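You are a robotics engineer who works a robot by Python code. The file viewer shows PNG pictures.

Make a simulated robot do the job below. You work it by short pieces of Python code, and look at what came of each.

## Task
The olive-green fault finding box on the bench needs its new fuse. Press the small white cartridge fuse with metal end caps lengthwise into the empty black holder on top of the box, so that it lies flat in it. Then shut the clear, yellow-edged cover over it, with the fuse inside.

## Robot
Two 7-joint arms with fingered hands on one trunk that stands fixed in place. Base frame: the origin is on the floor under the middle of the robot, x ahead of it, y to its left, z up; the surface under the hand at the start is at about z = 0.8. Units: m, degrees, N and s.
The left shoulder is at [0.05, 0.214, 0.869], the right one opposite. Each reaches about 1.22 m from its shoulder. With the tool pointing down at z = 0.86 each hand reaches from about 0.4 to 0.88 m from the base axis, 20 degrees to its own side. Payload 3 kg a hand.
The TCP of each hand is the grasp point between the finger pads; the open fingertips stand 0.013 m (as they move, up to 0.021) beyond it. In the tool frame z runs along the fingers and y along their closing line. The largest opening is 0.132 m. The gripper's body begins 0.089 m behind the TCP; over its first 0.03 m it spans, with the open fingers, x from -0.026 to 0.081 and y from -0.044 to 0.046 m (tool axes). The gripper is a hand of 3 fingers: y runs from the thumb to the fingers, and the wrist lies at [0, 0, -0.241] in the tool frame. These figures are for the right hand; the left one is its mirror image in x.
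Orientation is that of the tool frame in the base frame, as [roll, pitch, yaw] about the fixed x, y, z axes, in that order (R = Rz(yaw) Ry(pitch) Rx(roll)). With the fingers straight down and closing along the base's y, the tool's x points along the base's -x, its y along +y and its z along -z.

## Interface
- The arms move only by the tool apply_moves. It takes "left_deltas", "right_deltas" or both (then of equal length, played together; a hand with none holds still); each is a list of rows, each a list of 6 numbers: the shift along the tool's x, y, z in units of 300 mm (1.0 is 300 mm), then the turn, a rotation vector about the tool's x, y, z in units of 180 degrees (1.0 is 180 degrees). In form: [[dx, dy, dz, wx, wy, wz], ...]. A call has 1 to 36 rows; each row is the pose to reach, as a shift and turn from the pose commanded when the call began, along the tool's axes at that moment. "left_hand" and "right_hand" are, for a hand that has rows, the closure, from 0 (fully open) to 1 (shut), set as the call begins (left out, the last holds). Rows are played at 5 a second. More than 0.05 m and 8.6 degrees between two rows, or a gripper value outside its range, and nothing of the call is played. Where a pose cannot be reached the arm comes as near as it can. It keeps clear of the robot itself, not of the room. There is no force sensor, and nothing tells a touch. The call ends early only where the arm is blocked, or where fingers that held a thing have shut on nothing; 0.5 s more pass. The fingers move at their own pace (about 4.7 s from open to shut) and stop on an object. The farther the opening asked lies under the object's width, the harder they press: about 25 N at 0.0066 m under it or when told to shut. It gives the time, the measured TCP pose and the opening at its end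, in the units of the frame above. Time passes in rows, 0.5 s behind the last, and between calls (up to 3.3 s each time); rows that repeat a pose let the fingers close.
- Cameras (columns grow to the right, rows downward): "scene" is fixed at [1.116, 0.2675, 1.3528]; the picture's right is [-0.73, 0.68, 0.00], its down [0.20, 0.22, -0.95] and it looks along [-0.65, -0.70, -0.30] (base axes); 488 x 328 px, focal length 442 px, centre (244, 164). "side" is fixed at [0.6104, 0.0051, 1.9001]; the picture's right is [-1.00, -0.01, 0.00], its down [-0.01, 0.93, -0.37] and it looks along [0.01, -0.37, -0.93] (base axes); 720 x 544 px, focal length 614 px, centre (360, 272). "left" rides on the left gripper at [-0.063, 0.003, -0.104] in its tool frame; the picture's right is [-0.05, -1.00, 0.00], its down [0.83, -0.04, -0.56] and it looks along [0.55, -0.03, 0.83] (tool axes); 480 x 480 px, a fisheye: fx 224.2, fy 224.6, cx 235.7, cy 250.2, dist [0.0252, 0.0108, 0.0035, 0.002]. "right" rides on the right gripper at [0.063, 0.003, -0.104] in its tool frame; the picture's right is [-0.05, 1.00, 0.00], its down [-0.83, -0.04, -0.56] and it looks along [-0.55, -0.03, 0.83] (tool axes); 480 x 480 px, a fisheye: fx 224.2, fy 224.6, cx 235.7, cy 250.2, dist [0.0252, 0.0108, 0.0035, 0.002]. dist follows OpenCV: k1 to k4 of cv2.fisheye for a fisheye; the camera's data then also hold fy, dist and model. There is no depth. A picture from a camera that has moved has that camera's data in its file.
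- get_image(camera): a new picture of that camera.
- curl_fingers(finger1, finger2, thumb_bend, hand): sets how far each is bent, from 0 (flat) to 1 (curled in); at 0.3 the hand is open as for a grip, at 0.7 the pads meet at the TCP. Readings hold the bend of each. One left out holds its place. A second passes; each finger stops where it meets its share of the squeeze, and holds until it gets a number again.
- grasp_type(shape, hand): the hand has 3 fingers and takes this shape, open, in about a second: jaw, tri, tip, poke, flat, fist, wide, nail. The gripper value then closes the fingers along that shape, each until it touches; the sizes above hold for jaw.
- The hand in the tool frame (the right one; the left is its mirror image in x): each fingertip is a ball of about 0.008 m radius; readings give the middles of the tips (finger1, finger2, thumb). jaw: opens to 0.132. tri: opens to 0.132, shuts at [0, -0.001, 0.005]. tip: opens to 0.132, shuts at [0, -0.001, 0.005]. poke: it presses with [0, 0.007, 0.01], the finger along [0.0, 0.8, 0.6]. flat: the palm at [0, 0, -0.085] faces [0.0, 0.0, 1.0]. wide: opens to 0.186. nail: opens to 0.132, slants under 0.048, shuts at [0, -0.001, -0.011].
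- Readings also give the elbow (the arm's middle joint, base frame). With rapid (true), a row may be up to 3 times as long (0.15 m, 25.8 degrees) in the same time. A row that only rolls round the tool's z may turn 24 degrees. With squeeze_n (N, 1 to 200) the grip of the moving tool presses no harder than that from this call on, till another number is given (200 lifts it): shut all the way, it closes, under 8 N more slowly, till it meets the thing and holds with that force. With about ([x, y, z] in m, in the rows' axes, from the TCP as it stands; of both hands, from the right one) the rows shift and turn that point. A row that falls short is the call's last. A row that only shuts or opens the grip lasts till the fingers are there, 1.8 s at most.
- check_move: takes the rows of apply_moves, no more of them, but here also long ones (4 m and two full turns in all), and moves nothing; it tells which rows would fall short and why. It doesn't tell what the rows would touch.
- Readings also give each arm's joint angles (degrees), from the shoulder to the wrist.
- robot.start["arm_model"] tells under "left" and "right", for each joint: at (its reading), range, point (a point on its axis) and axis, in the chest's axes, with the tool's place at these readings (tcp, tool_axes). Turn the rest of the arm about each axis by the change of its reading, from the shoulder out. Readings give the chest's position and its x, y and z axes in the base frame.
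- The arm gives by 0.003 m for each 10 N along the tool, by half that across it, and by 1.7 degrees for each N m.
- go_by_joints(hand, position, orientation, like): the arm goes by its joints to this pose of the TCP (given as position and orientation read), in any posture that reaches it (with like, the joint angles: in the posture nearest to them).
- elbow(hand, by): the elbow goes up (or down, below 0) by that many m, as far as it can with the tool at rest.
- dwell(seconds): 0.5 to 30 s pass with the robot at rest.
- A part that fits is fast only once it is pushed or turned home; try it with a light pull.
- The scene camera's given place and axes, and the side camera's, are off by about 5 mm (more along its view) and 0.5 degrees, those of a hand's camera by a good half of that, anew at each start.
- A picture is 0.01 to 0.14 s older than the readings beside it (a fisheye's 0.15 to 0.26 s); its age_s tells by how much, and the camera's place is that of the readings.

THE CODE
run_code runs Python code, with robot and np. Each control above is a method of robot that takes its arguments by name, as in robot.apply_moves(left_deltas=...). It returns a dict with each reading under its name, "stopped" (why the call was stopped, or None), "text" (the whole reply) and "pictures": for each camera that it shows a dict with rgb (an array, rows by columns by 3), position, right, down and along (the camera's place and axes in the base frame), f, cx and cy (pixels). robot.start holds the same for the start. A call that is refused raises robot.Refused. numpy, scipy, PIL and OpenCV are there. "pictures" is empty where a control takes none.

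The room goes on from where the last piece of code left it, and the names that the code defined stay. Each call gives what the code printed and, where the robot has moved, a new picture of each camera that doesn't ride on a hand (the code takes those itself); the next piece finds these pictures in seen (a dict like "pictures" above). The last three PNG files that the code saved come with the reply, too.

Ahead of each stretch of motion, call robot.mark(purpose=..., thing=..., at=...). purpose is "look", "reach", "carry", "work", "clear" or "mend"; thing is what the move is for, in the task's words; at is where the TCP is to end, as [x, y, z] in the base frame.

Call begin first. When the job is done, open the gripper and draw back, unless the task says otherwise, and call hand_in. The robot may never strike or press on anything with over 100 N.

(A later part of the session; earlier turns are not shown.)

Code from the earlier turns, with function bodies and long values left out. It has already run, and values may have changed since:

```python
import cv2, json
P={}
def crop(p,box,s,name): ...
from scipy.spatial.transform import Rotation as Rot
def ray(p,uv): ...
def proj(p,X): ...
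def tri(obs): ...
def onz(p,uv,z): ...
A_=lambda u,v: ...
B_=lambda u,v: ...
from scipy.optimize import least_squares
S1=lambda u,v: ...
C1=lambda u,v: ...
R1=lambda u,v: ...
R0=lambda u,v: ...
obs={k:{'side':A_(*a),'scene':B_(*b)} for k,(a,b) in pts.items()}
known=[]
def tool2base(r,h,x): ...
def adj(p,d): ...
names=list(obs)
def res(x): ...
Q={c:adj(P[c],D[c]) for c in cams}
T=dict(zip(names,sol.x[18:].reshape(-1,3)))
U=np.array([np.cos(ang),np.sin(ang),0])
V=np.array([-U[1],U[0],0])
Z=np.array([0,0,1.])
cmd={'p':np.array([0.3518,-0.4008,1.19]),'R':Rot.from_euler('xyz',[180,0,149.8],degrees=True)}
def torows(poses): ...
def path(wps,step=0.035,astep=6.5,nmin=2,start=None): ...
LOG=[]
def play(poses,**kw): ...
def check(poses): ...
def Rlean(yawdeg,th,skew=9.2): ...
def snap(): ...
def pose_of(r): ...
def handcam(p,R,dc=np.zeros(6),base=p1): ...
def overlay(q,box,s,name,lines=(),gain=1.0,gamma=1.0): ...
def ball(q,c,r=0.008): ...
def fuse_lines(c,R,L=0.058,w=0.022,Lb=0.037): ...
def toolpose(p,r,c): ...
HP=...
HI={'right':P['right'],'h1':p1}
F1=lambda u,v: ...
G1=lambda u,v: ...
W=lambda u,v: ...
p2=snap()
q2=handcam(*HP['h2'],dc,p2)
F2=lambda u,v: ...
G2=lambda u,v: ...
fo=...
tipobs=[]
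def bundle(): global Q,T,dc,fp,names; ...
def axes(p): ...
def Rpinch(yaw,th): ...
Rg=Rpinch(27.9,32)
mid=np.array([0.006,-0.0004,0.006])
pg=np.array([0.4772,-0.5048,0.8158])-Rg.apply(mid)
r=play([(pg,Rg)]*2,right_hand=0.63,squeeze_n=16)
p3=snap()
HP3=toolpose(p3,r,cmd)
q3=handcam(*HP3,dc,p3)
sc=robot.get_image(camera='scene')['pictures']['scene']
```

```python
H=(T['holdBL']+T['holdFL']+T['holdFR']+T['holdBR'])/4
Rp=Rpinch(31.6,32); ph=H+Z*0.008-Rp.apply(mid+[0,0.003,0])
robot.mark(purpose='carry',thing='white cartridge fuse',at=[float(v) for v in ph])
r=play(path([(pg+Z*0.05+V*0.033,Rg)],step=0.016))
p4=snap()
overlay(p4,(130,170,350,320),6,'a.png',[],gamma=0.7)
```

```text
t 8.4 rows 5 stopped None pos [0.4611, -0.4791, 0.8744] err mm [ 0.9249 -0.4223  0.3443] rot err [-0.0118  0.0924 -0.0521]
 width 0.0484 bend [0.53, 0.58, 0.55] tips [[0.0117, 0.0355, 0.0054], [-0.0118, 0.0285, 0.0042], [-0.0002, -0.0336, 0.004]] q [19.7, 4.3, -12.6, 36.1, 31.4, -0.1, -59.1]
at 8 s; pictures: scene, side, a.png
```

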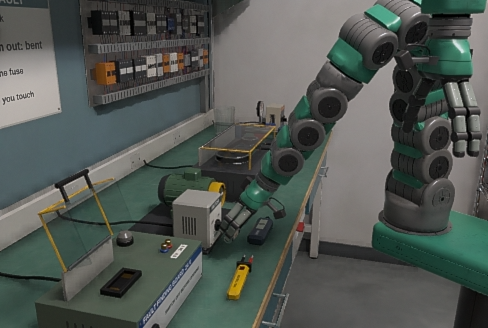

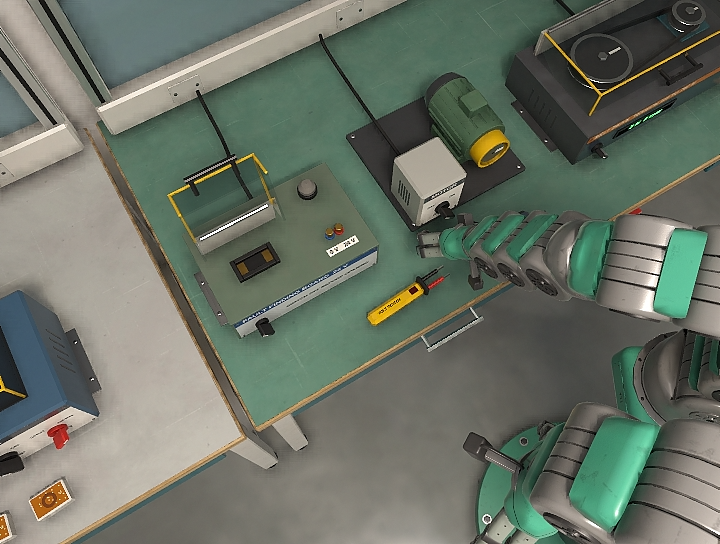

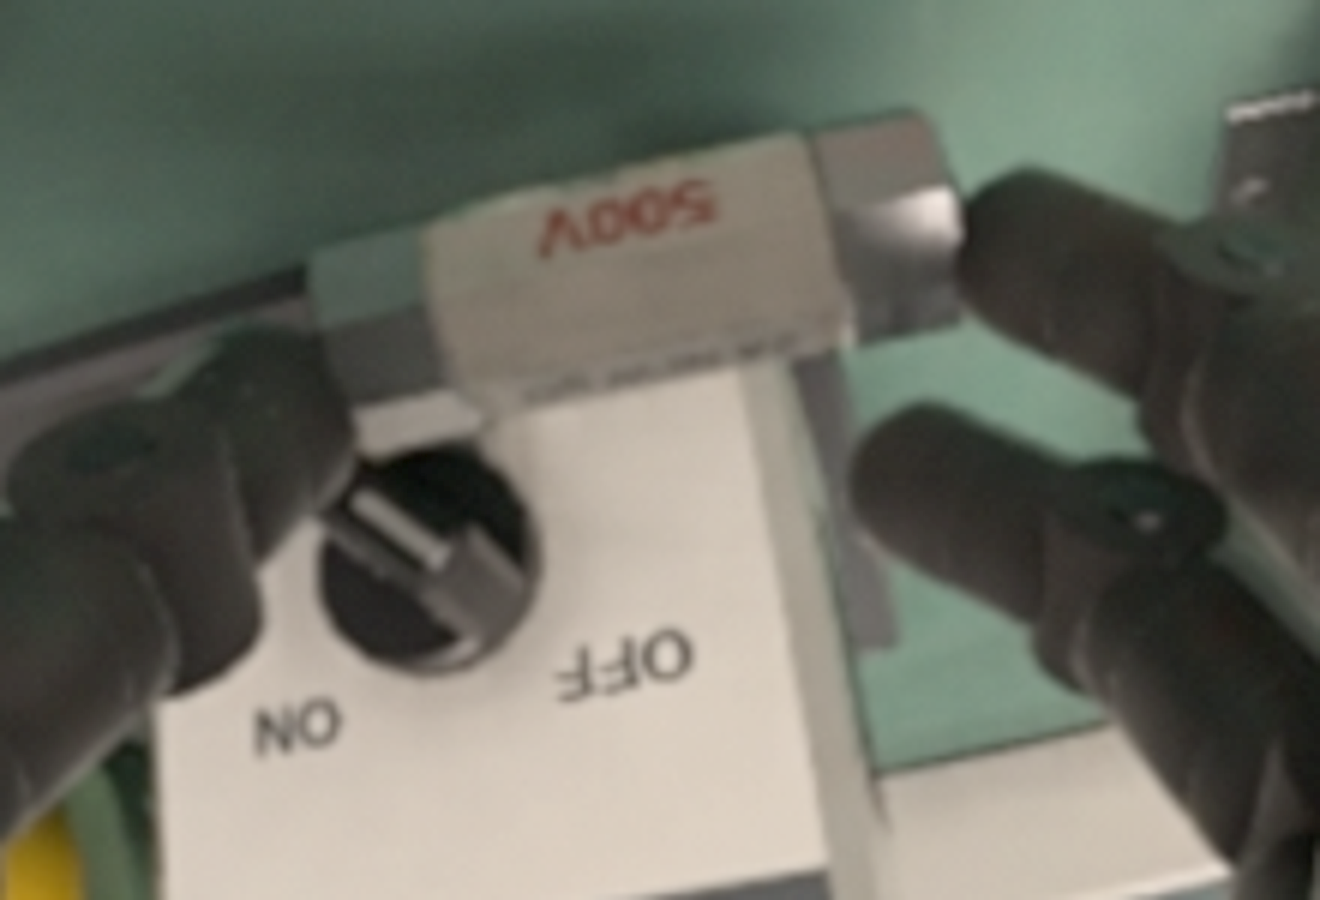

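```python
robot.mark(purpose='carry',thing='white cartridge fuse',at=[float(v) for v in ph])
w1=pg+Z*0.115+V*0.04+U*0.04
w2=ph+Z*0.06-U*0.07+V*0.012
ps=path([(w1,Rg),(w2,Rp)],step=0.028)
r=play(ps)
p5=snap(); HP['h5']=toolpose(p5,r,cmd); HI['h5']=p5
q5=handcam(*HP['h5'],dc,p5)
overlay(q5,(0,0,480,480),2,'a.png',[[T[k] for k in ['holdBL','holdFL','holdFR','holdBR','holdBL']]],gamma=0.8)
uv=proj(q5,H).astype(int); box5=(uv[0]-65,uv[1]-40,uv[0]+65,uv[1]+40); print(box5)
overlay(q5,box5,10,'b.png',[],gamma=0.55)
```

```text
t 11.9 rows 15 stopped None pos [0.7255, -0.4413, 0.979] err mm [-0.1455 -0.1775  0.5926] rot err [-0.0476  0.1713 -0.1043]
 width 0.0503 bend [0.53, 0.57, 0.55] tips [[0.012, 0.0365, 0.0044], [-0.012, 0.03, 0.0046], [0.0005, -0.0346, 0.0038]] q [44.8, 9.1, -29.1, 15.6, 27.6, 18.1, -34.2]
read-cmd [-0.1455 -0.1775  0.5926] cam-cmd [-1.2334  1.8679  0.5615] [0.0011 0.2189 0.0993]
(np.int64(255), np.int64(100), np.int64(385), np.int64(180))
at 12 s; pictures: scene, side, a.png, b.png
```

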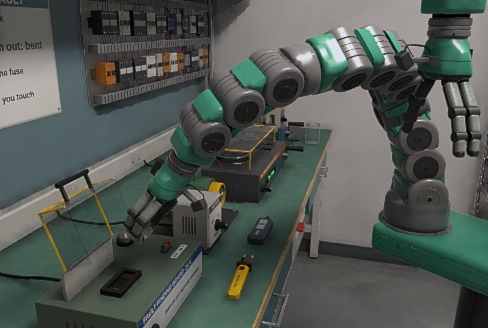

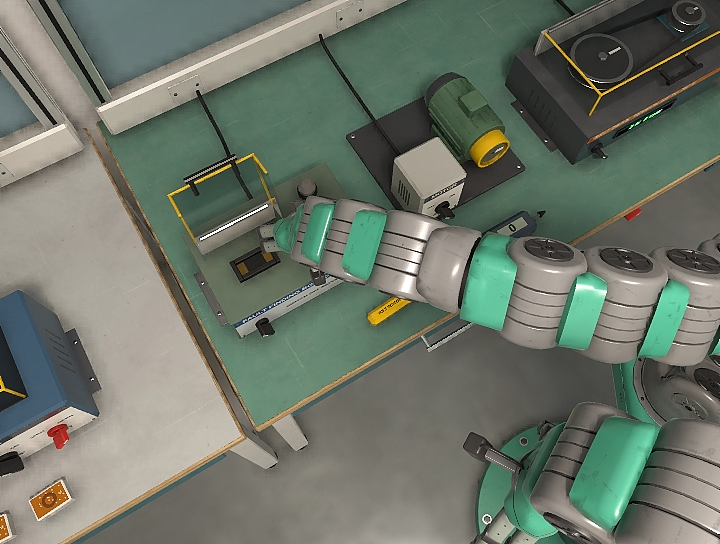

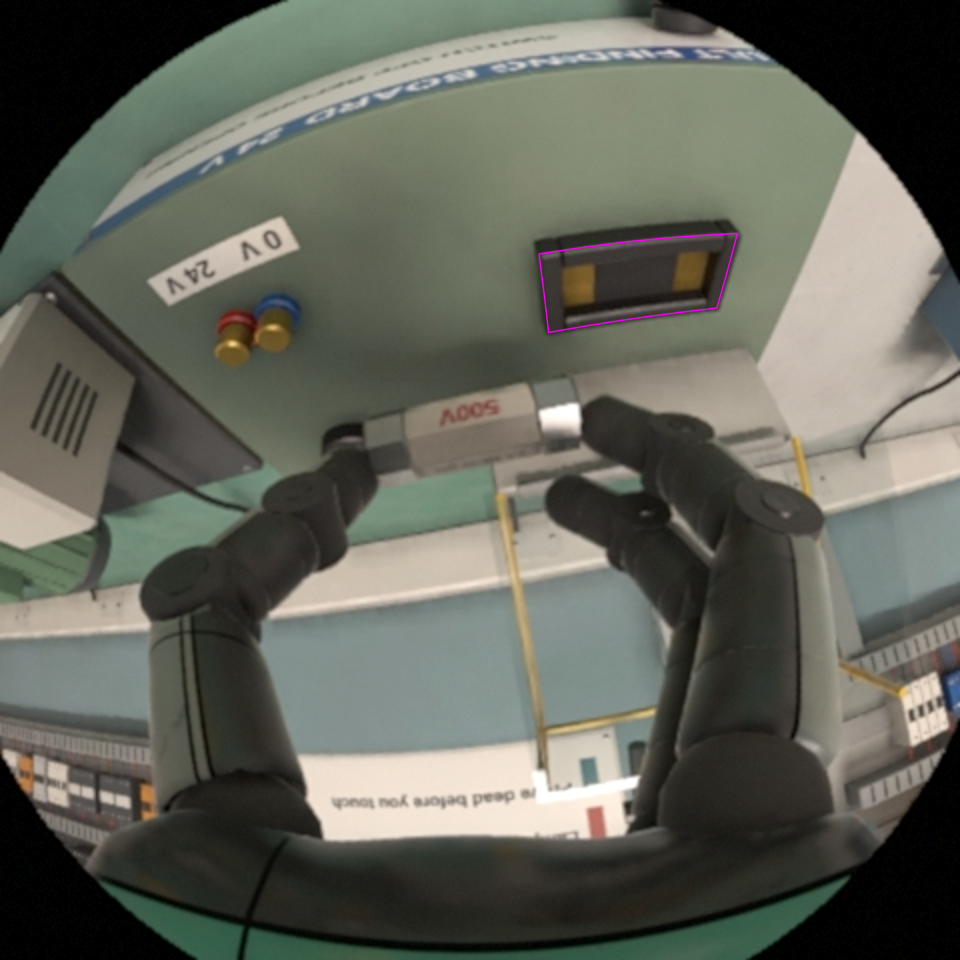

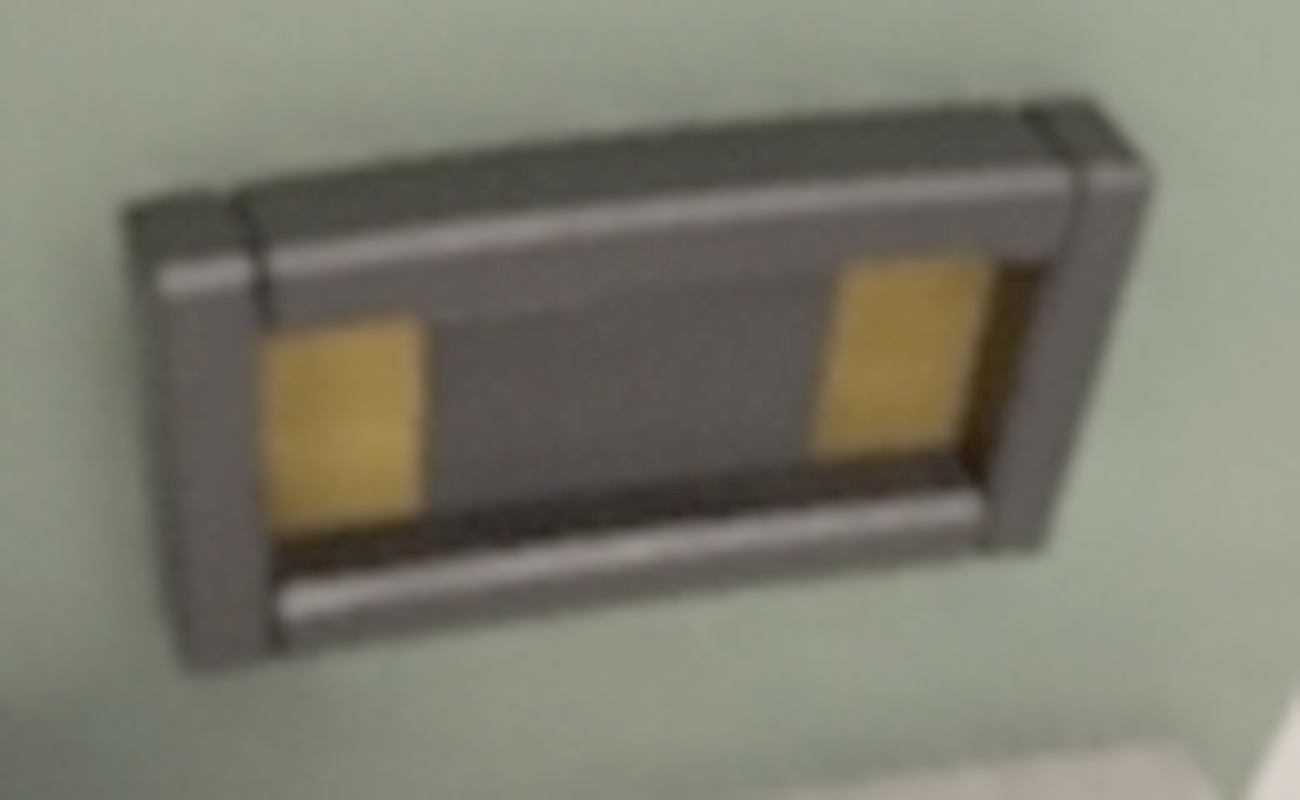

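```python
robot.mark(purpose='carry',thing='white cartridge fuse',at=[float(v) for v in ph])
r=play(path([(ph+Z*0.043-U*0.018+V*0.003,Rp),(ph+Z*0.024,Rp)],step=0.02))
p6=snap(); HP['h6']=toolpose(p6,r,cmd); HI['h6']=p6
q6=handcam(*HP['h6'],dc,p6)
overlay(q6,(0,0,480,480),2,'a.png',[[T[k] for k in ['holdBL','holdFL','holdFR','holdBR','holdBL']]],gamma=0.8)
box6=(160,135,320,255)
overlay(q6,box6,8,'b.png',[],gamma=0.55)
sc6=robot.get_image(camera='scene')['pictures']['scene']; crop(sc6,(85,230,165,305),13,'c.png')
```

```text
t 13.6 rows 6 stopped None pos [0.7923, -0.4151, 0.9434] err mm [ 0.7493 -0.4444  0.9926] rot err [-0.0815 -0.0235  0.1002]
 width 0.0503 bend [0.53, 0.57, 0.55] tips [[0.0122, 0.0361, 0.0058], [-0.012, 0.03, 0.0046], [0.0005, -0.0346, 0.0038]] q [48.1, 14.6, -29.8, 9.3, 11.0, 21.5, -18.7]
read-cmd [ 0.7493 -0.4444  0.9926] cam-cmd [1.8525 1.8014 0.9217] [-0.0836  0.0695  0.0367]
at 14 s; pictures: scene, side, a.png, b.png, c.png
```

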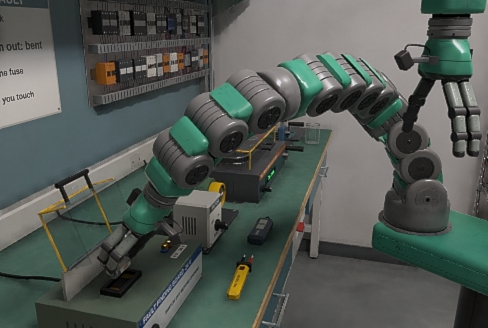

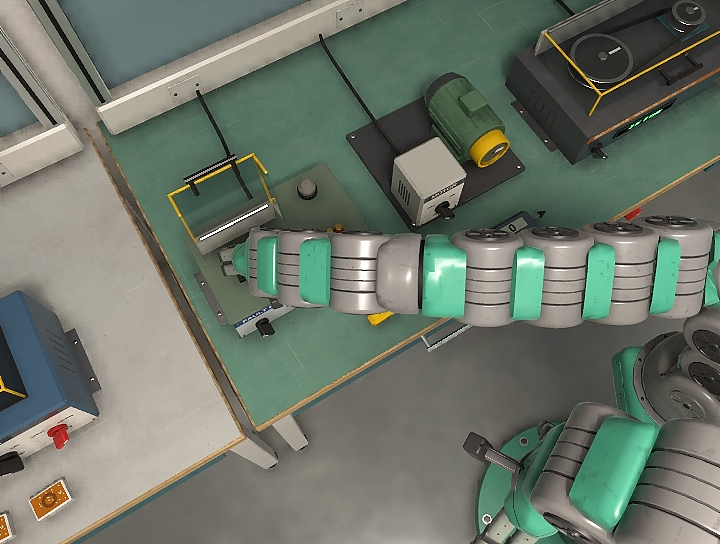

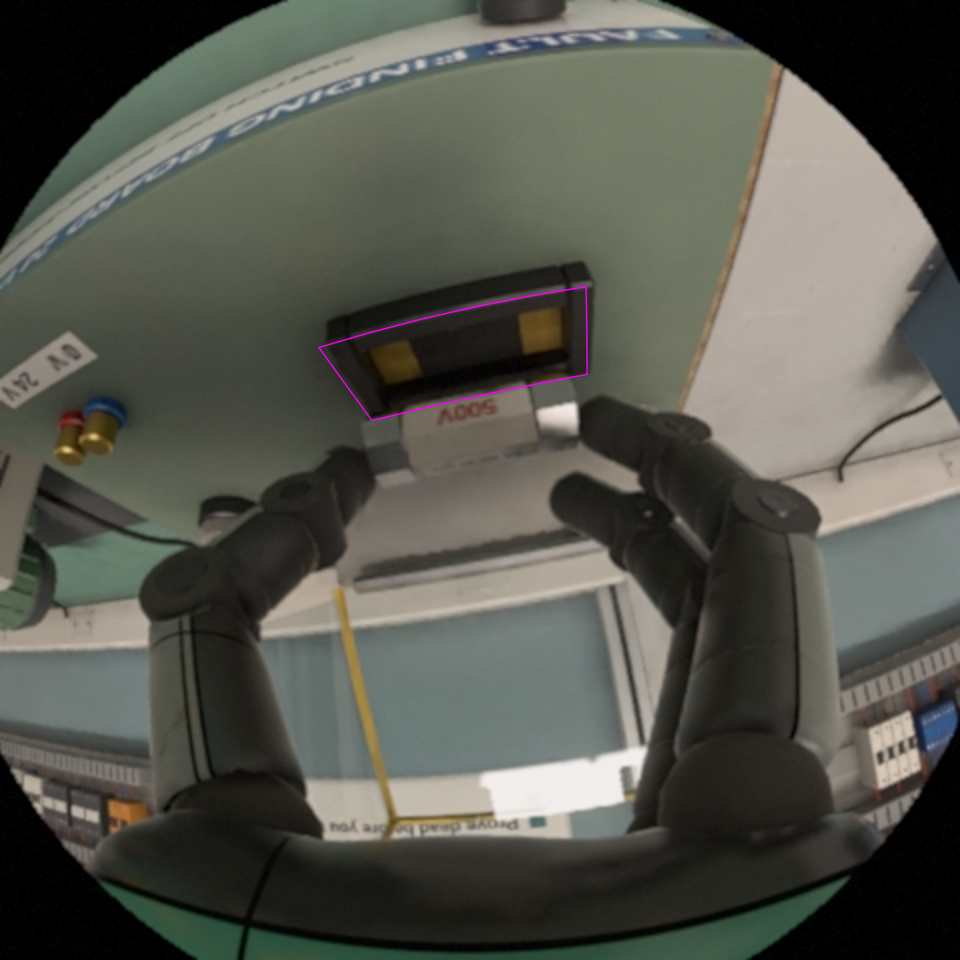

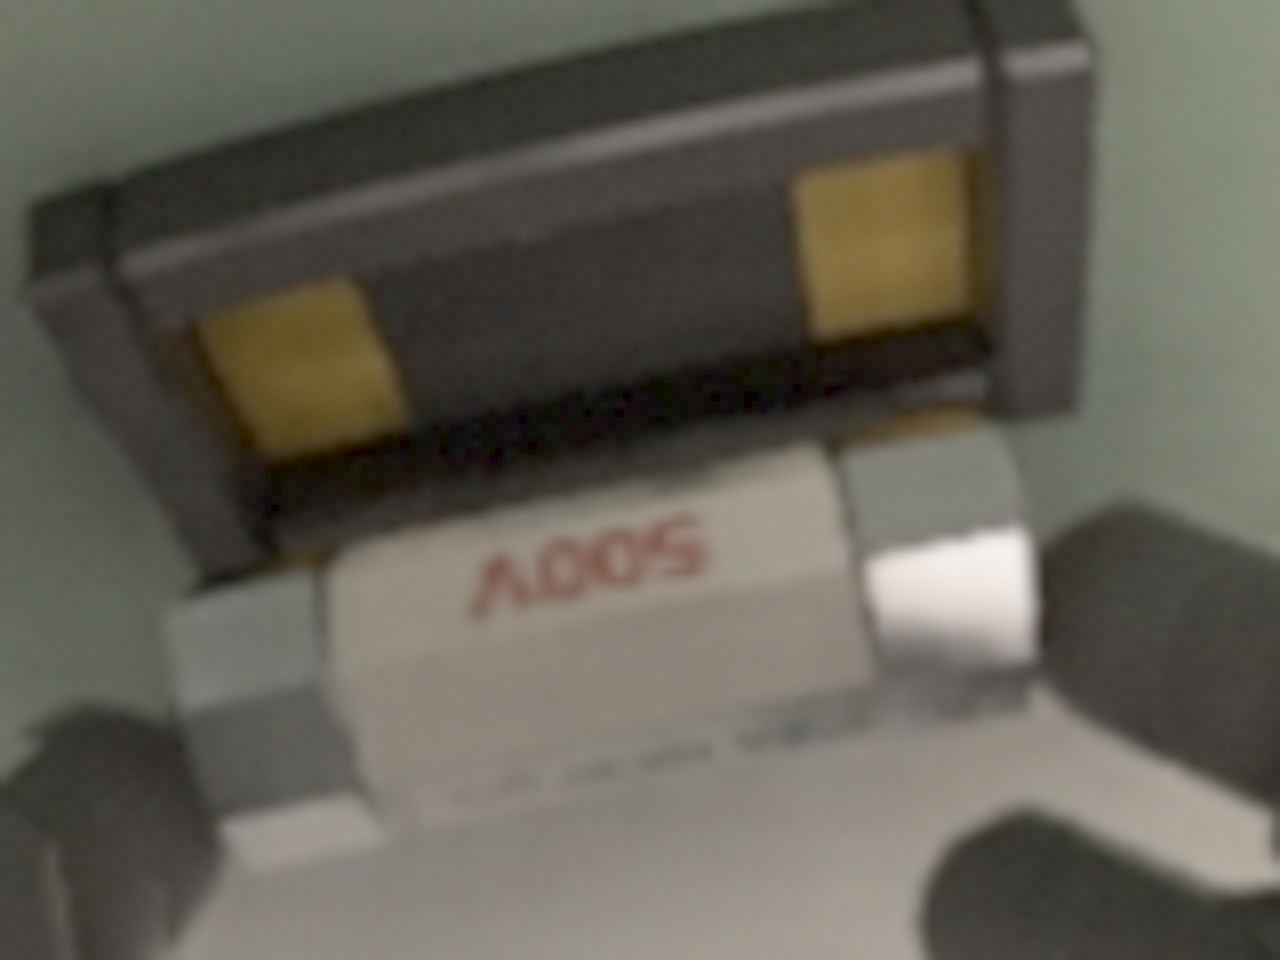

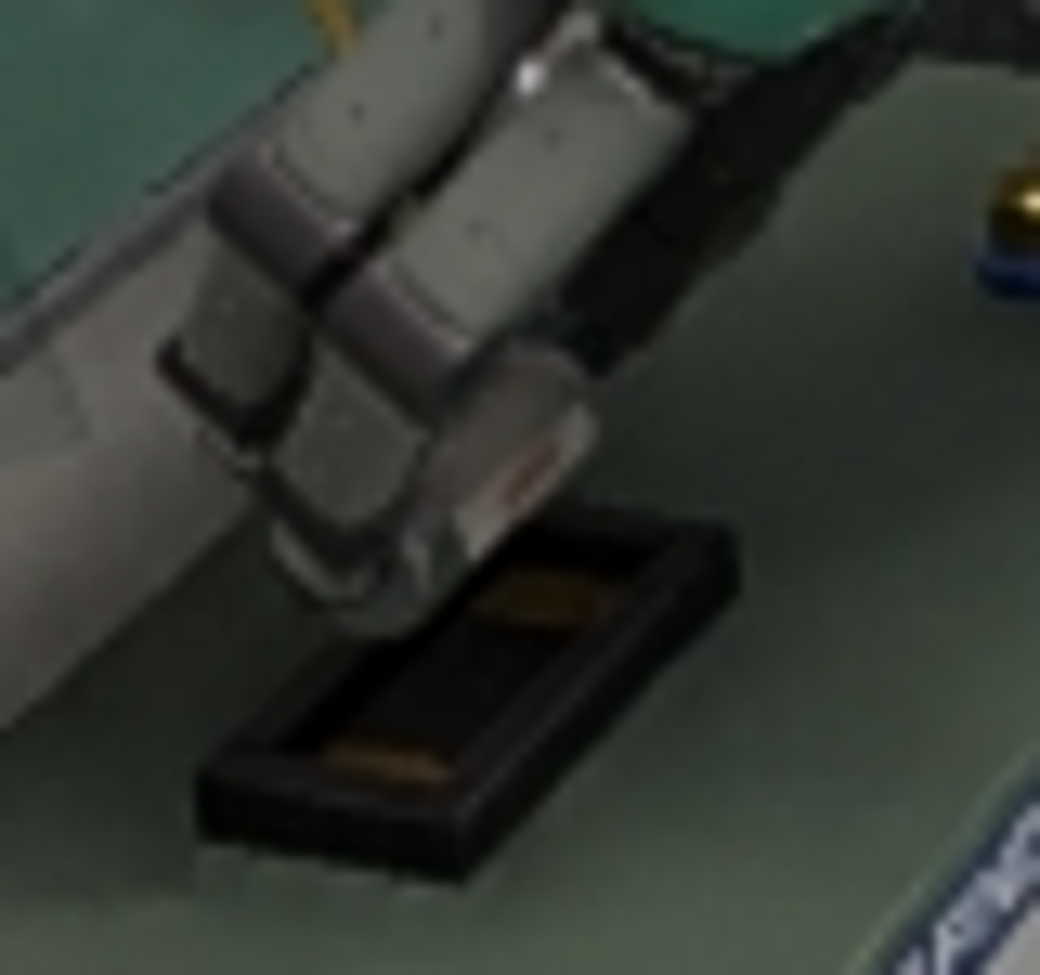

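```python
K5=lambda u,v:(255+u/10,100+v/10); K6=lambda u,v:(160+u/8,135+v/8)
obs['holdFR'].update(h5=K5(155,285),h6=K6(28,298)); obs['holdFL'].update(h5=K5(1148,175),h6=K6(1095,52))
obs['holdBL'].update(h5=K5(1047,548),h6=K6(1078,410)); obs['holdBR'].update(h5=K5(186,675))
obs['botFR']={'h5':K5(122,212),'h6':K6(30,208)}
obs['grR']={'h5':K5(258,268),'h6':K6(112,275)}; obs['grL']={'h5':K5(1078,180),'h6':K6(992,66)}
obs['piR']={'h5':K5(425,517),'h6':K6(412,424),'side':(220+325/14,230+447/14)}; obs['piL']=obs.pop('piR'); 
obs['piR']={'h5':K5(425,517),'h6':K6(412,424),'side':(220+577/14,230+315/14)}
obs['piL']={'h5':K5(812,462),'h6':K6(815,343),'side':(220+325/14,230+447/14)}
obs['poL']={'h5':K5(955,447),'h6':K6(968,316),'side':(220+228/14,230+492/14)}
obs['poR']={'h6':K6(268,465),'side':(220+668/14,230+264/14)}
obs['label']['h5']=W(224,259); obs['covHR'].update(h5=W(502,493),h6=W(338,590)); obs['covHL']['h5']=W(796,438); obs['covTLtip']['h5']=W(905,693)
obs['covTR']={'side':A_(413,97),'h5':W(541,733),'h6':W(392,822),'h1':W(886,720)}
bundle()
H=(T['holdBL']+T['holdFL']+T['holdFR']+T['holdBR'])/4; print('H',H)
uvz=lambda X:np.array([(X-H)@U,(X-H)@V,(X-H)[2]])*1000
for k in names:
    if k[:3] in('hol','bot','grR','grL','piR','piL','poL','poR','cov','han','box','pad','lab'): print(k,np.round(uvz(T[k]),1),{c:np.round(proj(Q[c],T[k])-uv,1).tolist() for c,uv in obs[k].items()})
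# fuse in the hand
Rf_t=HP3[1].inv()*Rot.from_euler('z',fp[0]); cf_t=HP3[1].inv().apply(T['fuse']-HP3[0]); print('in tool',cf_t)
def fitfuse(q,c,R,o):
    rr=fp[2]/2/np.cos(np.pi/8)
    def f(x):
        Rf=R*Rot.from_rotvec(x[3:]); cc=c+R.apply(x[:3]); r=list(x[:3]/[0.005,0.001,0.001])+list(x[3:]/np.radians([3,1,1]))
        for uv,e,a in o:
            a=np.radians(a); r+=list((proj(q,cc+Rf.apply([e*fp[1]/2,rr*np.cos(a),rr*np.sin(a)]))-uv)/0.6)
        return r
    s_=least_squares(f,np.zeros(6),x_scale=0.001); print(s_.x,np.round(s_.fun,1))
    return c+R.apply(s_.x[:3]),R*Rot.from_rotvec(s_.x[3:])
o6=[(K6(997,424),1,-22.5),(K6(1028,527),1,22.5),(K6(1037,655),1,67.5),(K6(1030,705),1,112.5),(K6(165,612),-1,-22.5),(K6(180,715),-1,22.5),(K6(220,826),-1,67.5),(K6(248,872),-1,112.5)]
cf,Rf=fitfuse(Q['h6'],HP['h6'][0]+HP['h6'][1].apply(cf_t),HP['h6'][1]*Rf_t,o6)
print('fuse',uvz(cf),Rf.as_euler('xyz',degrees=True))
qs6=adj(P['scene'],np.zeros(6)); qs6=dict(Q['scene']); qs6['rgb']=sc6['rgb']
overlay(qs6,(85,230,165,305),13,'c.png',fuse_lines(cf,Rf,fp[1],fp[2])[:2]+[[T[k] for k in ['holdBL','holdFL','holdFR','holdBR','holdBL']]],gamma=0.6)
```

```text
62.74100087409472 [[-0.0021  0.0003 -0.0009  0.0011  0.0054  0.0027]
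 [ 0.0029  0.0023  0.0008  0.0046  0.0063  0.0026]
 [-0.0021 -0.0004  0.0016  0.0018  0.001  -0.0009]] 27.944956764035965 [0.0567 0.02  ] [[ 0.      0.0001  0.0001  0.0003 -0.0003  0.0001]
 [ 0.0004 -0.0007  0.0004  0.0001 -0.0007 -0.0012]
 [-0.0003  0.0001 -0.0006  0.0003 -0.0004 -0.0003]
 [-0.0002  0.0002 -0.0003  0.0005  0.002   0.0003]
 [-0.0001 -0.0002  0.0007 -0.0007  0.0002  0.0005]]
H [ 0.7951 -0.412   0.9015]
boxFR [-209.7   77.6  -14.1] {'side': [0.7, -1.0], 'scene': [0.3, 0.7], 'right': [-0.8, 1.3], 'h1': [0.4, -0.2]}
boxFL [ 86.3  79.6 -14.4] {'side': [-0.3, -0.3], 'scene': [0.4, 0.1]}
boxBL [  89.1 -118.9  -14.2] {'side': [-0.1, -0.1], 'scene': [0.1, 0.1]}
holdBL [ 39.7 -19.5   0.3] {'side': [0.0, 0.1], 'scene': [0.0, -0.2], 'h5': [-0.2, 0.1], 'h6': [0.2, -0.1]}
holdFL [38.8 21.   0.7] {'side': [-0.5, 0.2], 'scene': [0.0, 0.4], 'h5': [0.7, -0.0], 'h6': [-0.8, 0.1]}
holdFR [-39.3  19.2  -0.7] {'side': [-0.4, -0.5], 'scene': [-0.5, 0.3], 'h5': [0.3, -0.0], 'h6': [-0.6, -0.1]}
holdBR [-39.2 -20.7  -0.4] {'side': [0.6, -0.5], 'scene': [-0.3, -0.2], 'h5': [0.2, -0.3]}
covTL [ 74.7 -97.3 152.4] {'side': [0.3, 0.2], 'scene': [-0.4, -0.2]}
covTLtip [ 74.  -44.5 171.7] {'side': [-0.1, -0.0], 'scene': [0.1, -0.5], 'h5': [0.0, -0.2]}
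covTRtip [-72.3 -45.3 170.5] {'side': [-0.3, 0.6], 'scene': [0.1, -0.5], 'h1': [-0.4, -0.0]}
covHL [ 74.3 -59.5  49.7] {'side': [-0.4, 0.1], 'scene': [0.3, 0.1], 'right': [-0.2, -0.1], 'h5': [-0.1, 0.2]}
covHR [-71.9 -59.6  49.6] {'side': [-0.6, 0.0], 'scene': [0.1, 0.2], 'right': [0.3, -1.1], 'h1': [0.1, -0.2], 'h5': [-0.5, 0.7], 'h6': [0.1, -0.1]}
hanL [ 42.8 -82.5 191.9] {'side': [-0.1, -0.1], 'scene': [0.1, 0.1]}
hanR [-42.  -81.1 192.9] {'side': [0.3, 0.2], 'scene': [-0.4, -0.2]}
boxBR [-207.9 -121.8  -14.7] {'side': [-0.0, 0.5], 'right': [-0.5, 0.5]}
label [-149.5   48.2  -12.6] {'side': [0.0, 0.0], 'scene': [-0.4, 0.5], 'right': [0.6, -0.1], 'h1': [0.1, -0.2], 'h5': [-0.2, 0.3]}
padL [25.1 -1.8 -7.9] {'side': [-0.0, -0.1], 'right': [0.1, -0.2]}
padR [-23.8  -2.4  -6.7] {'side': [-0.5, -0.5], 'right': [-0.0, -0.1], 'scene': [0.9, 0.1]}
botFR [-39.6  18.9 -11. ] {'h5': [-0.0, -0.1], 'h6': [0.0, 0.1]}
grR [-32.1  19.4  -0.2] {'h5': [0.1, 0.2], 'h6': [-0.1, -0.2]}
grL [31.9 21.   0.7] {'h5': [-0.1, -0.2], 'h6': [0.1, 0.2]}
piL [ 17.9 -12.1  -6.2] {'h5': [0.0, -0.1], 'h6': [0.1, 0.0], 'side': [0.2, -0.4]}
piR [-17.3 -11.8  -6. ] {'h5': [-0.1, -0.8], 'h6': [0.1, 0.4], 'side': [-0.0, -0.1]}
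poL [ 31.3 -11.8  -5.7] {'h5': [-0.2, 0.0], 'h6': [0.3, 0.0], 'side': [0.3, -0.0]}
poR [-30.5 -11.9  -5.8] {'h6': [0.0, 0.0], 'side': [0.0, -0.0]}
covTR [-72.4 -97.  152.7] {'side': [-0.1, 0.5], 'h5': [0.0, -0.5], 'h6': [0.1, 0.3], 'h1': [-0.7, 1.1]}
in tool [ 0.0077 -0.0018  0.0121]
[ 0.0013 -0.      0.0001  0.0792  0.0182 -0.0063] [ 0.3 -0.   0.1  1.5  1.  -0.4 -1.2  0.4 -0.8  0.6  1.1 -0.7  1.   0.3
  1.1 -0.6 -0.8 -0.  -1.5  0.3  1.2 -0.3]
fuse [-2.4882 -0.2374 27.1928] [ 4.3673  0.9427 31.2998]
at 14 s; pictures: c.png
```

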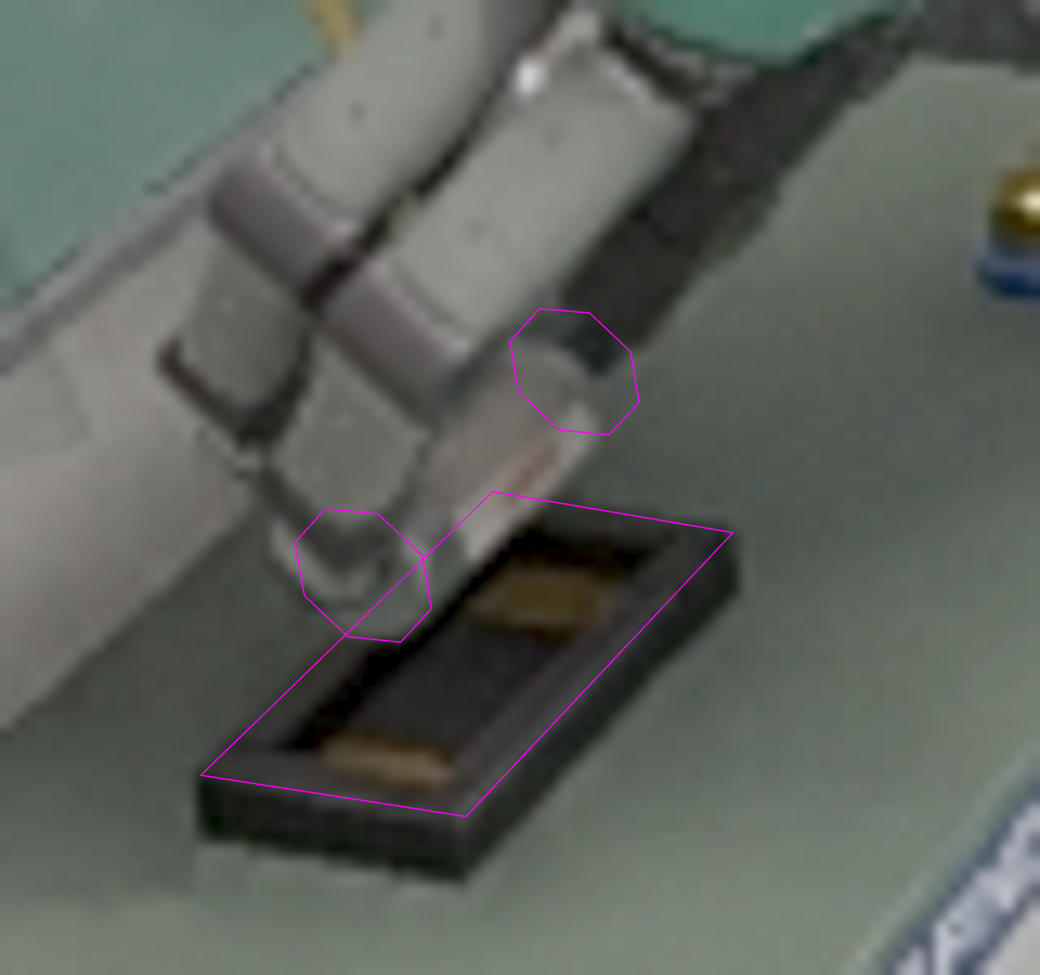

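```python
Rb=Rot.from_euler('z',31.6,degrees=True)
dR=Rb*Rot.from_euler('xyz',[-3,-0.8,0.6],degrees=True)*Rb.inv()
Rp2=dR*cmd['R']; base=cf+dR.apply(cmd['p']-cf)+U*0.0026+V*0.0002
seat=base-Z*0.0232
robot.mark(purpose='work',thing='white cartridge fuse into the black holder',at=[float(v) for v in seat-Z*0.001])
r=play([(base-Z*d,Rp2) for d in [0.005,0.011,0.016,0.020,0.0225,0.0242]])
p7=snap(); HP7=toolpose(p7,r,cmd); q7=handcam(*HP7,dc,p7)
hl=[[T[k] for k in ['holdBL','holdFL','holdFR','holdBR','holdBL']]]
overlay(q7,(140,160,340,280),7,'b.png',fuse_lines(H+Z*0.004,Rb,fp[1],fp[2])[:2]+hl,gamma=0.55)
sc=robot.get_image(camera='scene')['pictures']['scene']; qs6['rgb']=sc['rgb']
overlay(qs6,(85,230,165,305),13,'c.png',fuse_lines(H+Z*0.004,Rb,fp[1],fp[2])[:2],gamma=0.6)
```

```text
t 15.3 rows 6 stopped None pos [0.7937, -0.4122, 0.9207] err mm [0.5709 0.4341 2.5309] rot err [-0.2011  0.2401 -0.08  ]
 width 0.0498 bend [0.52, 0.57, 0.55] tips [[0.0123, 0.0372, 0.0054], [-0.0124, 0.0295, 0.0056], [-0.0006, -0.0329, 0.0038]] q [43.2, 14.2, -29.3, 12.1, 8.7, 18.2, -16.3]
read-cmd [0.5709 0.4341 2.5309] cam-cmd [0.6239 2.1114 0.9252] [-0.2132  0.2352  0.0542]
at 15 s; pictures: scene, side, b.png, c.png
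```

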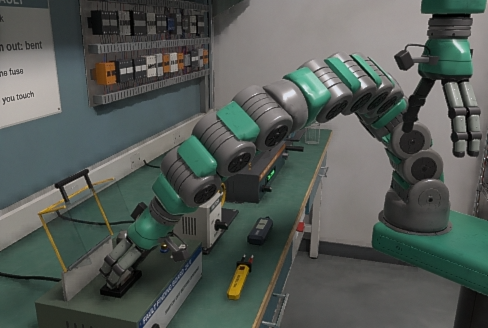

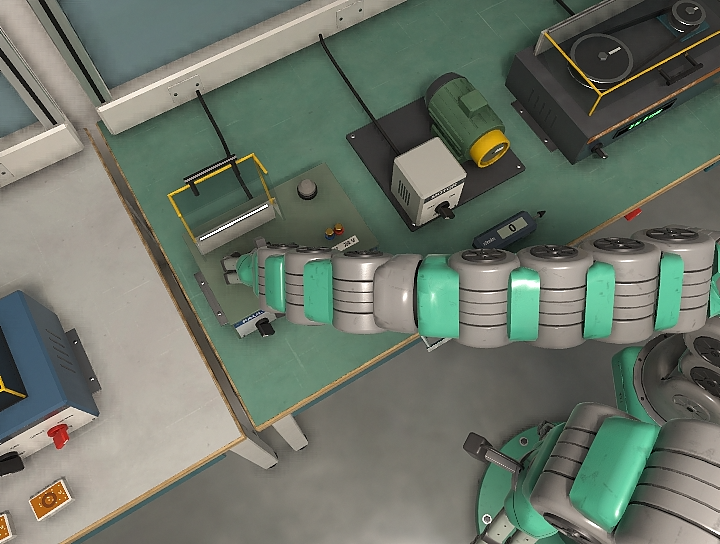

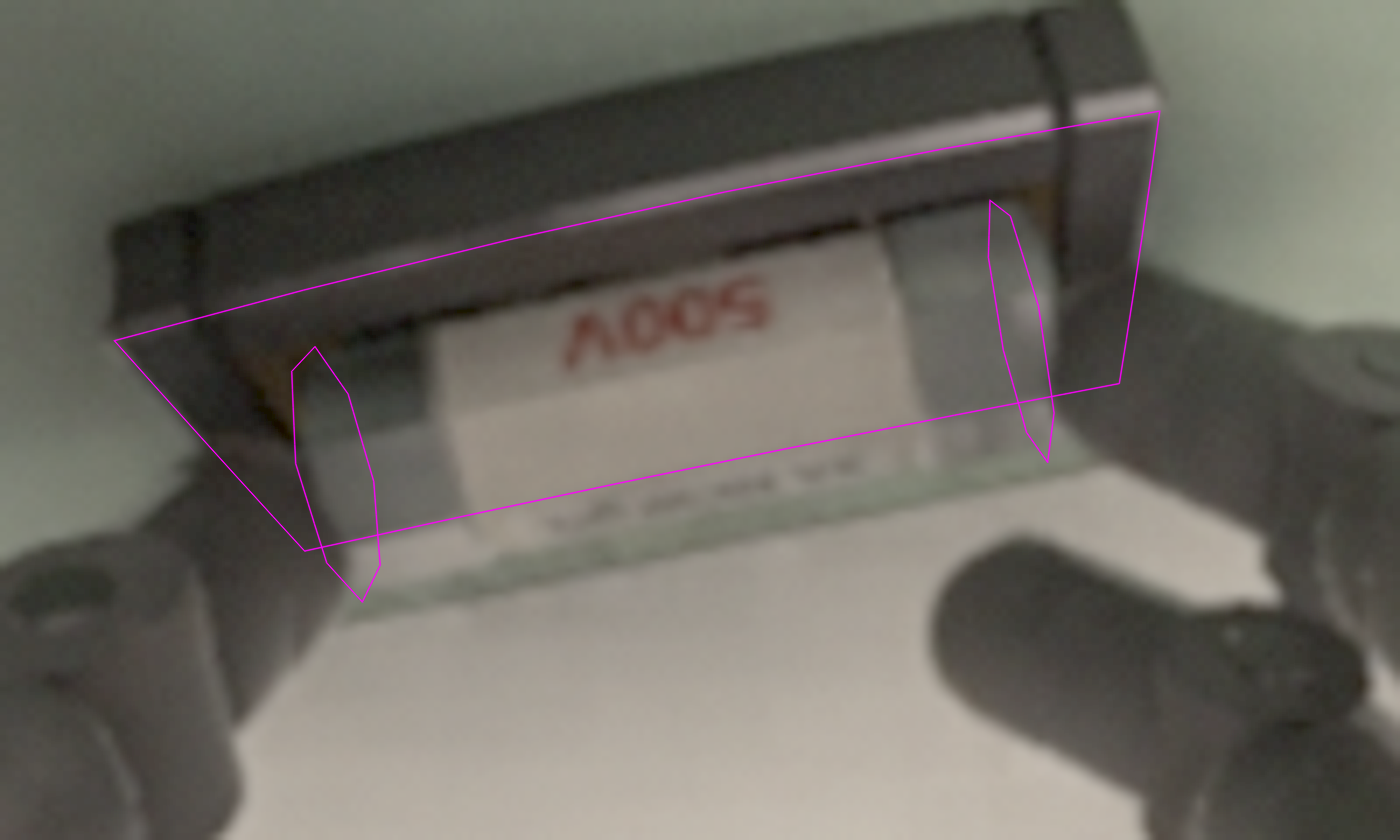

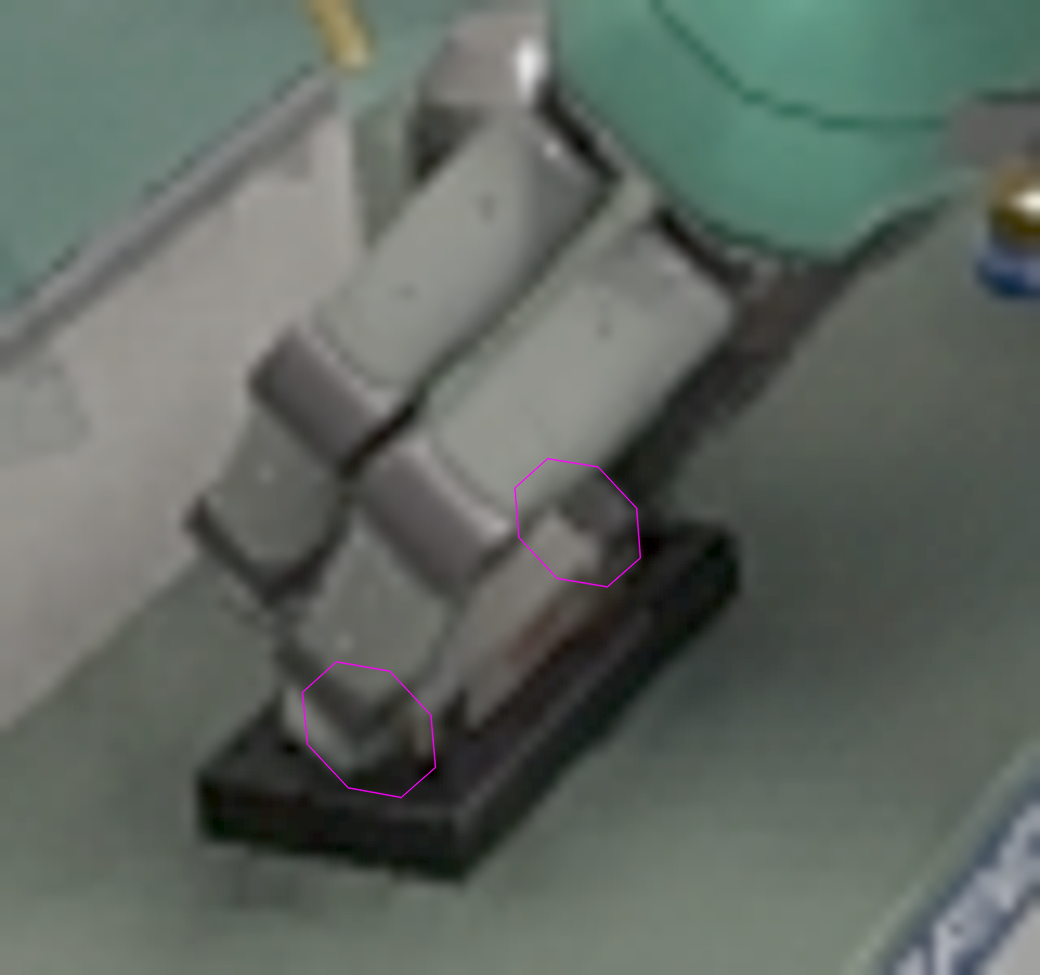

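```python
robot.mark(purpose='work',thing='press the fuse home in the black holder',at=[float(v) for v in base-Z*0.0295])
r=play([(base-Z*d,Rp2) for d in [0.026,0.028,0.0295]])
p8=snap(); HP8=toolpose(p8,r,cmd); q8=handcam(*HP8,dc,p8)
overlay(q8,(140,160,340,280),7,'b.png',[],gamma=0.55)
def shift(a,b,box,m=14):
    ga=cv2.resize(cv2.cvtColor(a['rgb'],cv2.COLOR_RGB2GRAY),None,fx=8,fy=8,interpolation=cv2.INTER_CUBIC); gb=cv2.resize(cv2.cvtColor(b['rgb'],cv2.COLOR_RGB2GRAY),None,fx=8,fy=8,interpolation=cv2.INTER_CUBIC)
    x0,y0,x1,y1=[8*v for v in box]; m*=8
    c=cv2.matchTemplate(gb[y0-m:y1+m,x0-m:x1+m],ga[y0:y1,x0:x1],cv2.TM_CCOEFF_NORMED); _,v,_,l=cv2.minMaxLoc(c)
    return (np.array(l)-m)/8,round(v,2)
BX={'fuse':(219,200,252,213),'holderL':(284,156,312,182),'holderR':(150,184,174,210),'f1':(325,203,355,222),'thumb':(130,234,165,256)}
for k,b in BX.items(): print(k,shift(p7,p8,b))
```

```text
t 16.4 rows 3 stopped None pos [0.7924, -0.4126, 0.9191] err mm [-0.7291  0.0341  6.2309] rot err [-0.6855  0.6736  0.1228]
 width 0.0502 bend [0.52, 0.57, 0.55] tips [[0.0117, 0.0382, 0.0055], [-0.0122, 0.0298, 0.0052], [-0.0002, -0.0323, 0.0028]] q [43.3, 14.3, -29.4, 11.9, 7.9, 18.5, -16.0]
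read-cmd [-0.7291  0.0341  6.2309] cam-cmd [-0.1455  3.0932  6.0951] [-0.6912  0.7992  0.0541]
fuse (array([ 1.5  , -0.125]), 0.98)
holderL (array([2.5  , 1.375]), 0.99)
holderR (array([1.25, 0.25]), 0.98)
f1 (array([1.75 , 0.375]), 1.0)
thumb (array([0.75, 0.  ]), 1.0)
at 16 s; pictures: scene, side, b.png
```

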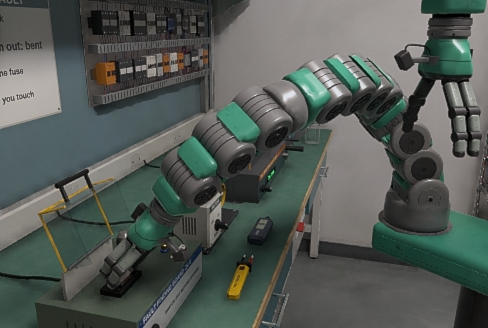

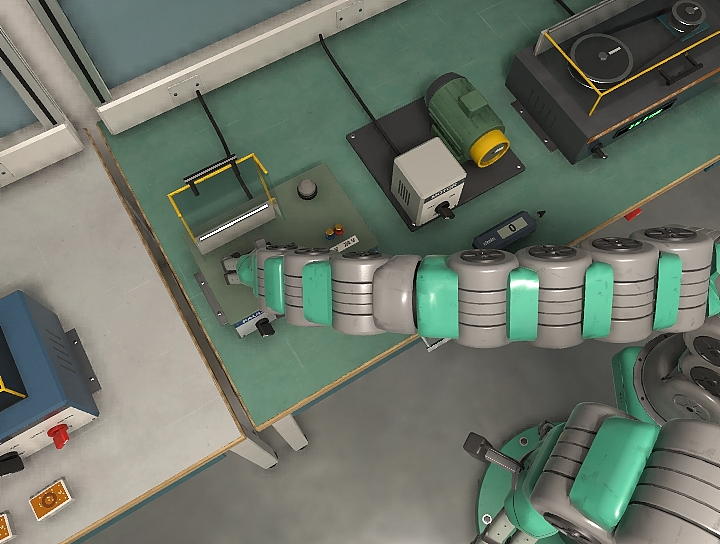

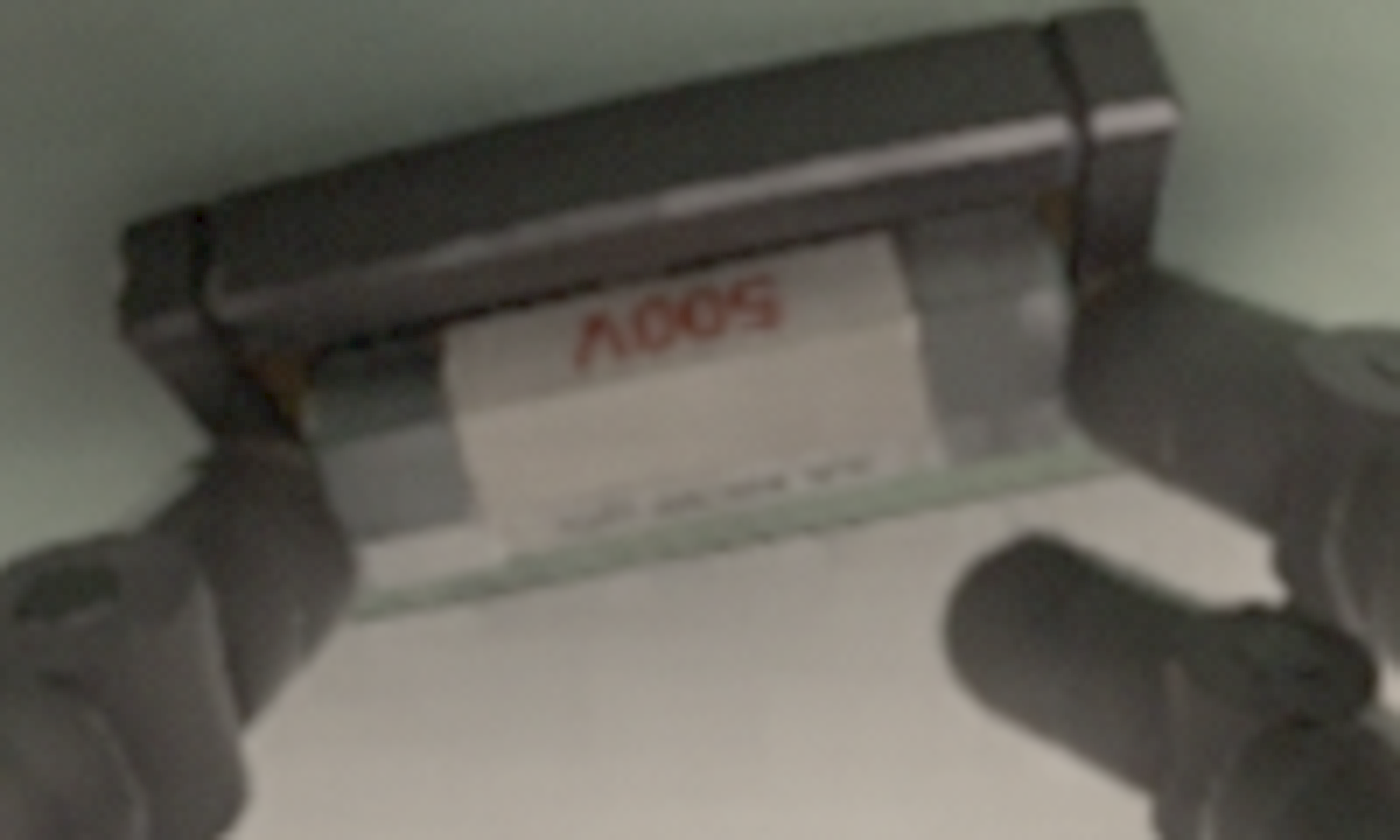

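```python
robot.mark(purpose='work',thing='light pull on the fuse to check its fit',at=[float(v) for v in base-Z*0.0217])
r=play([(base-Z*d,Rp2) for d in [0.026,0.0232,0.0217]])
p9=snap(); HP9=toolpose(p9,r,cmd); q9=handcam(*HP9,dc,p9)
overlay(q9,(140,160,340,280),7,'b.png',[],gamma=0.55)
for k,b in BX.items(): print(k,shift(p7,p9,b),shift(p8,p9,b))
```

```text
t 17.5 rows 3 stopped None pos [0.7938, -0.4135, 0.9213] err mm [ 0.6709 -0.8659  0.6309] rot err [-0.1154  0.0079 -0.0107]
 width 0.0512 bend [0.53, 0.57, 0.54] tips [[0.0118, 0.0369, 0.0055], [-0.0122, 0.0298, 0.0052], [0.0008, -0.0334, 0.0042]] q [42.9, 14.1, -29.1, 12.2, 8.9, 18.1, -16.5]
read-cmd [ 0.6709 -0.8659  0.6309] cam-cmd [0.5418 1.0033 1.5587] [-0.0543  0.2077  0.0596]
fuse (array([-0.25, -0.25]), 0.99) (array([-1.75,  0.  ]), 0.97)
holderL (array([-0.5  , -1.375]), 0.99) (array([-3.   , -2.875]), 0.99)
holderR (array([ 0., -1.]), 0.99) (array([-1.25 , -1.375]), 0.98)
f1 (array([-0.125,  0.   ]), 1.0) (array([-2.25, -0.5 ]), 0.99)
thumb (array([-0.125, -0.375]), 1.0) (array([-0.875, -0.375]), 1.0)
at 18 s; pictures: scene, side, b.png
```

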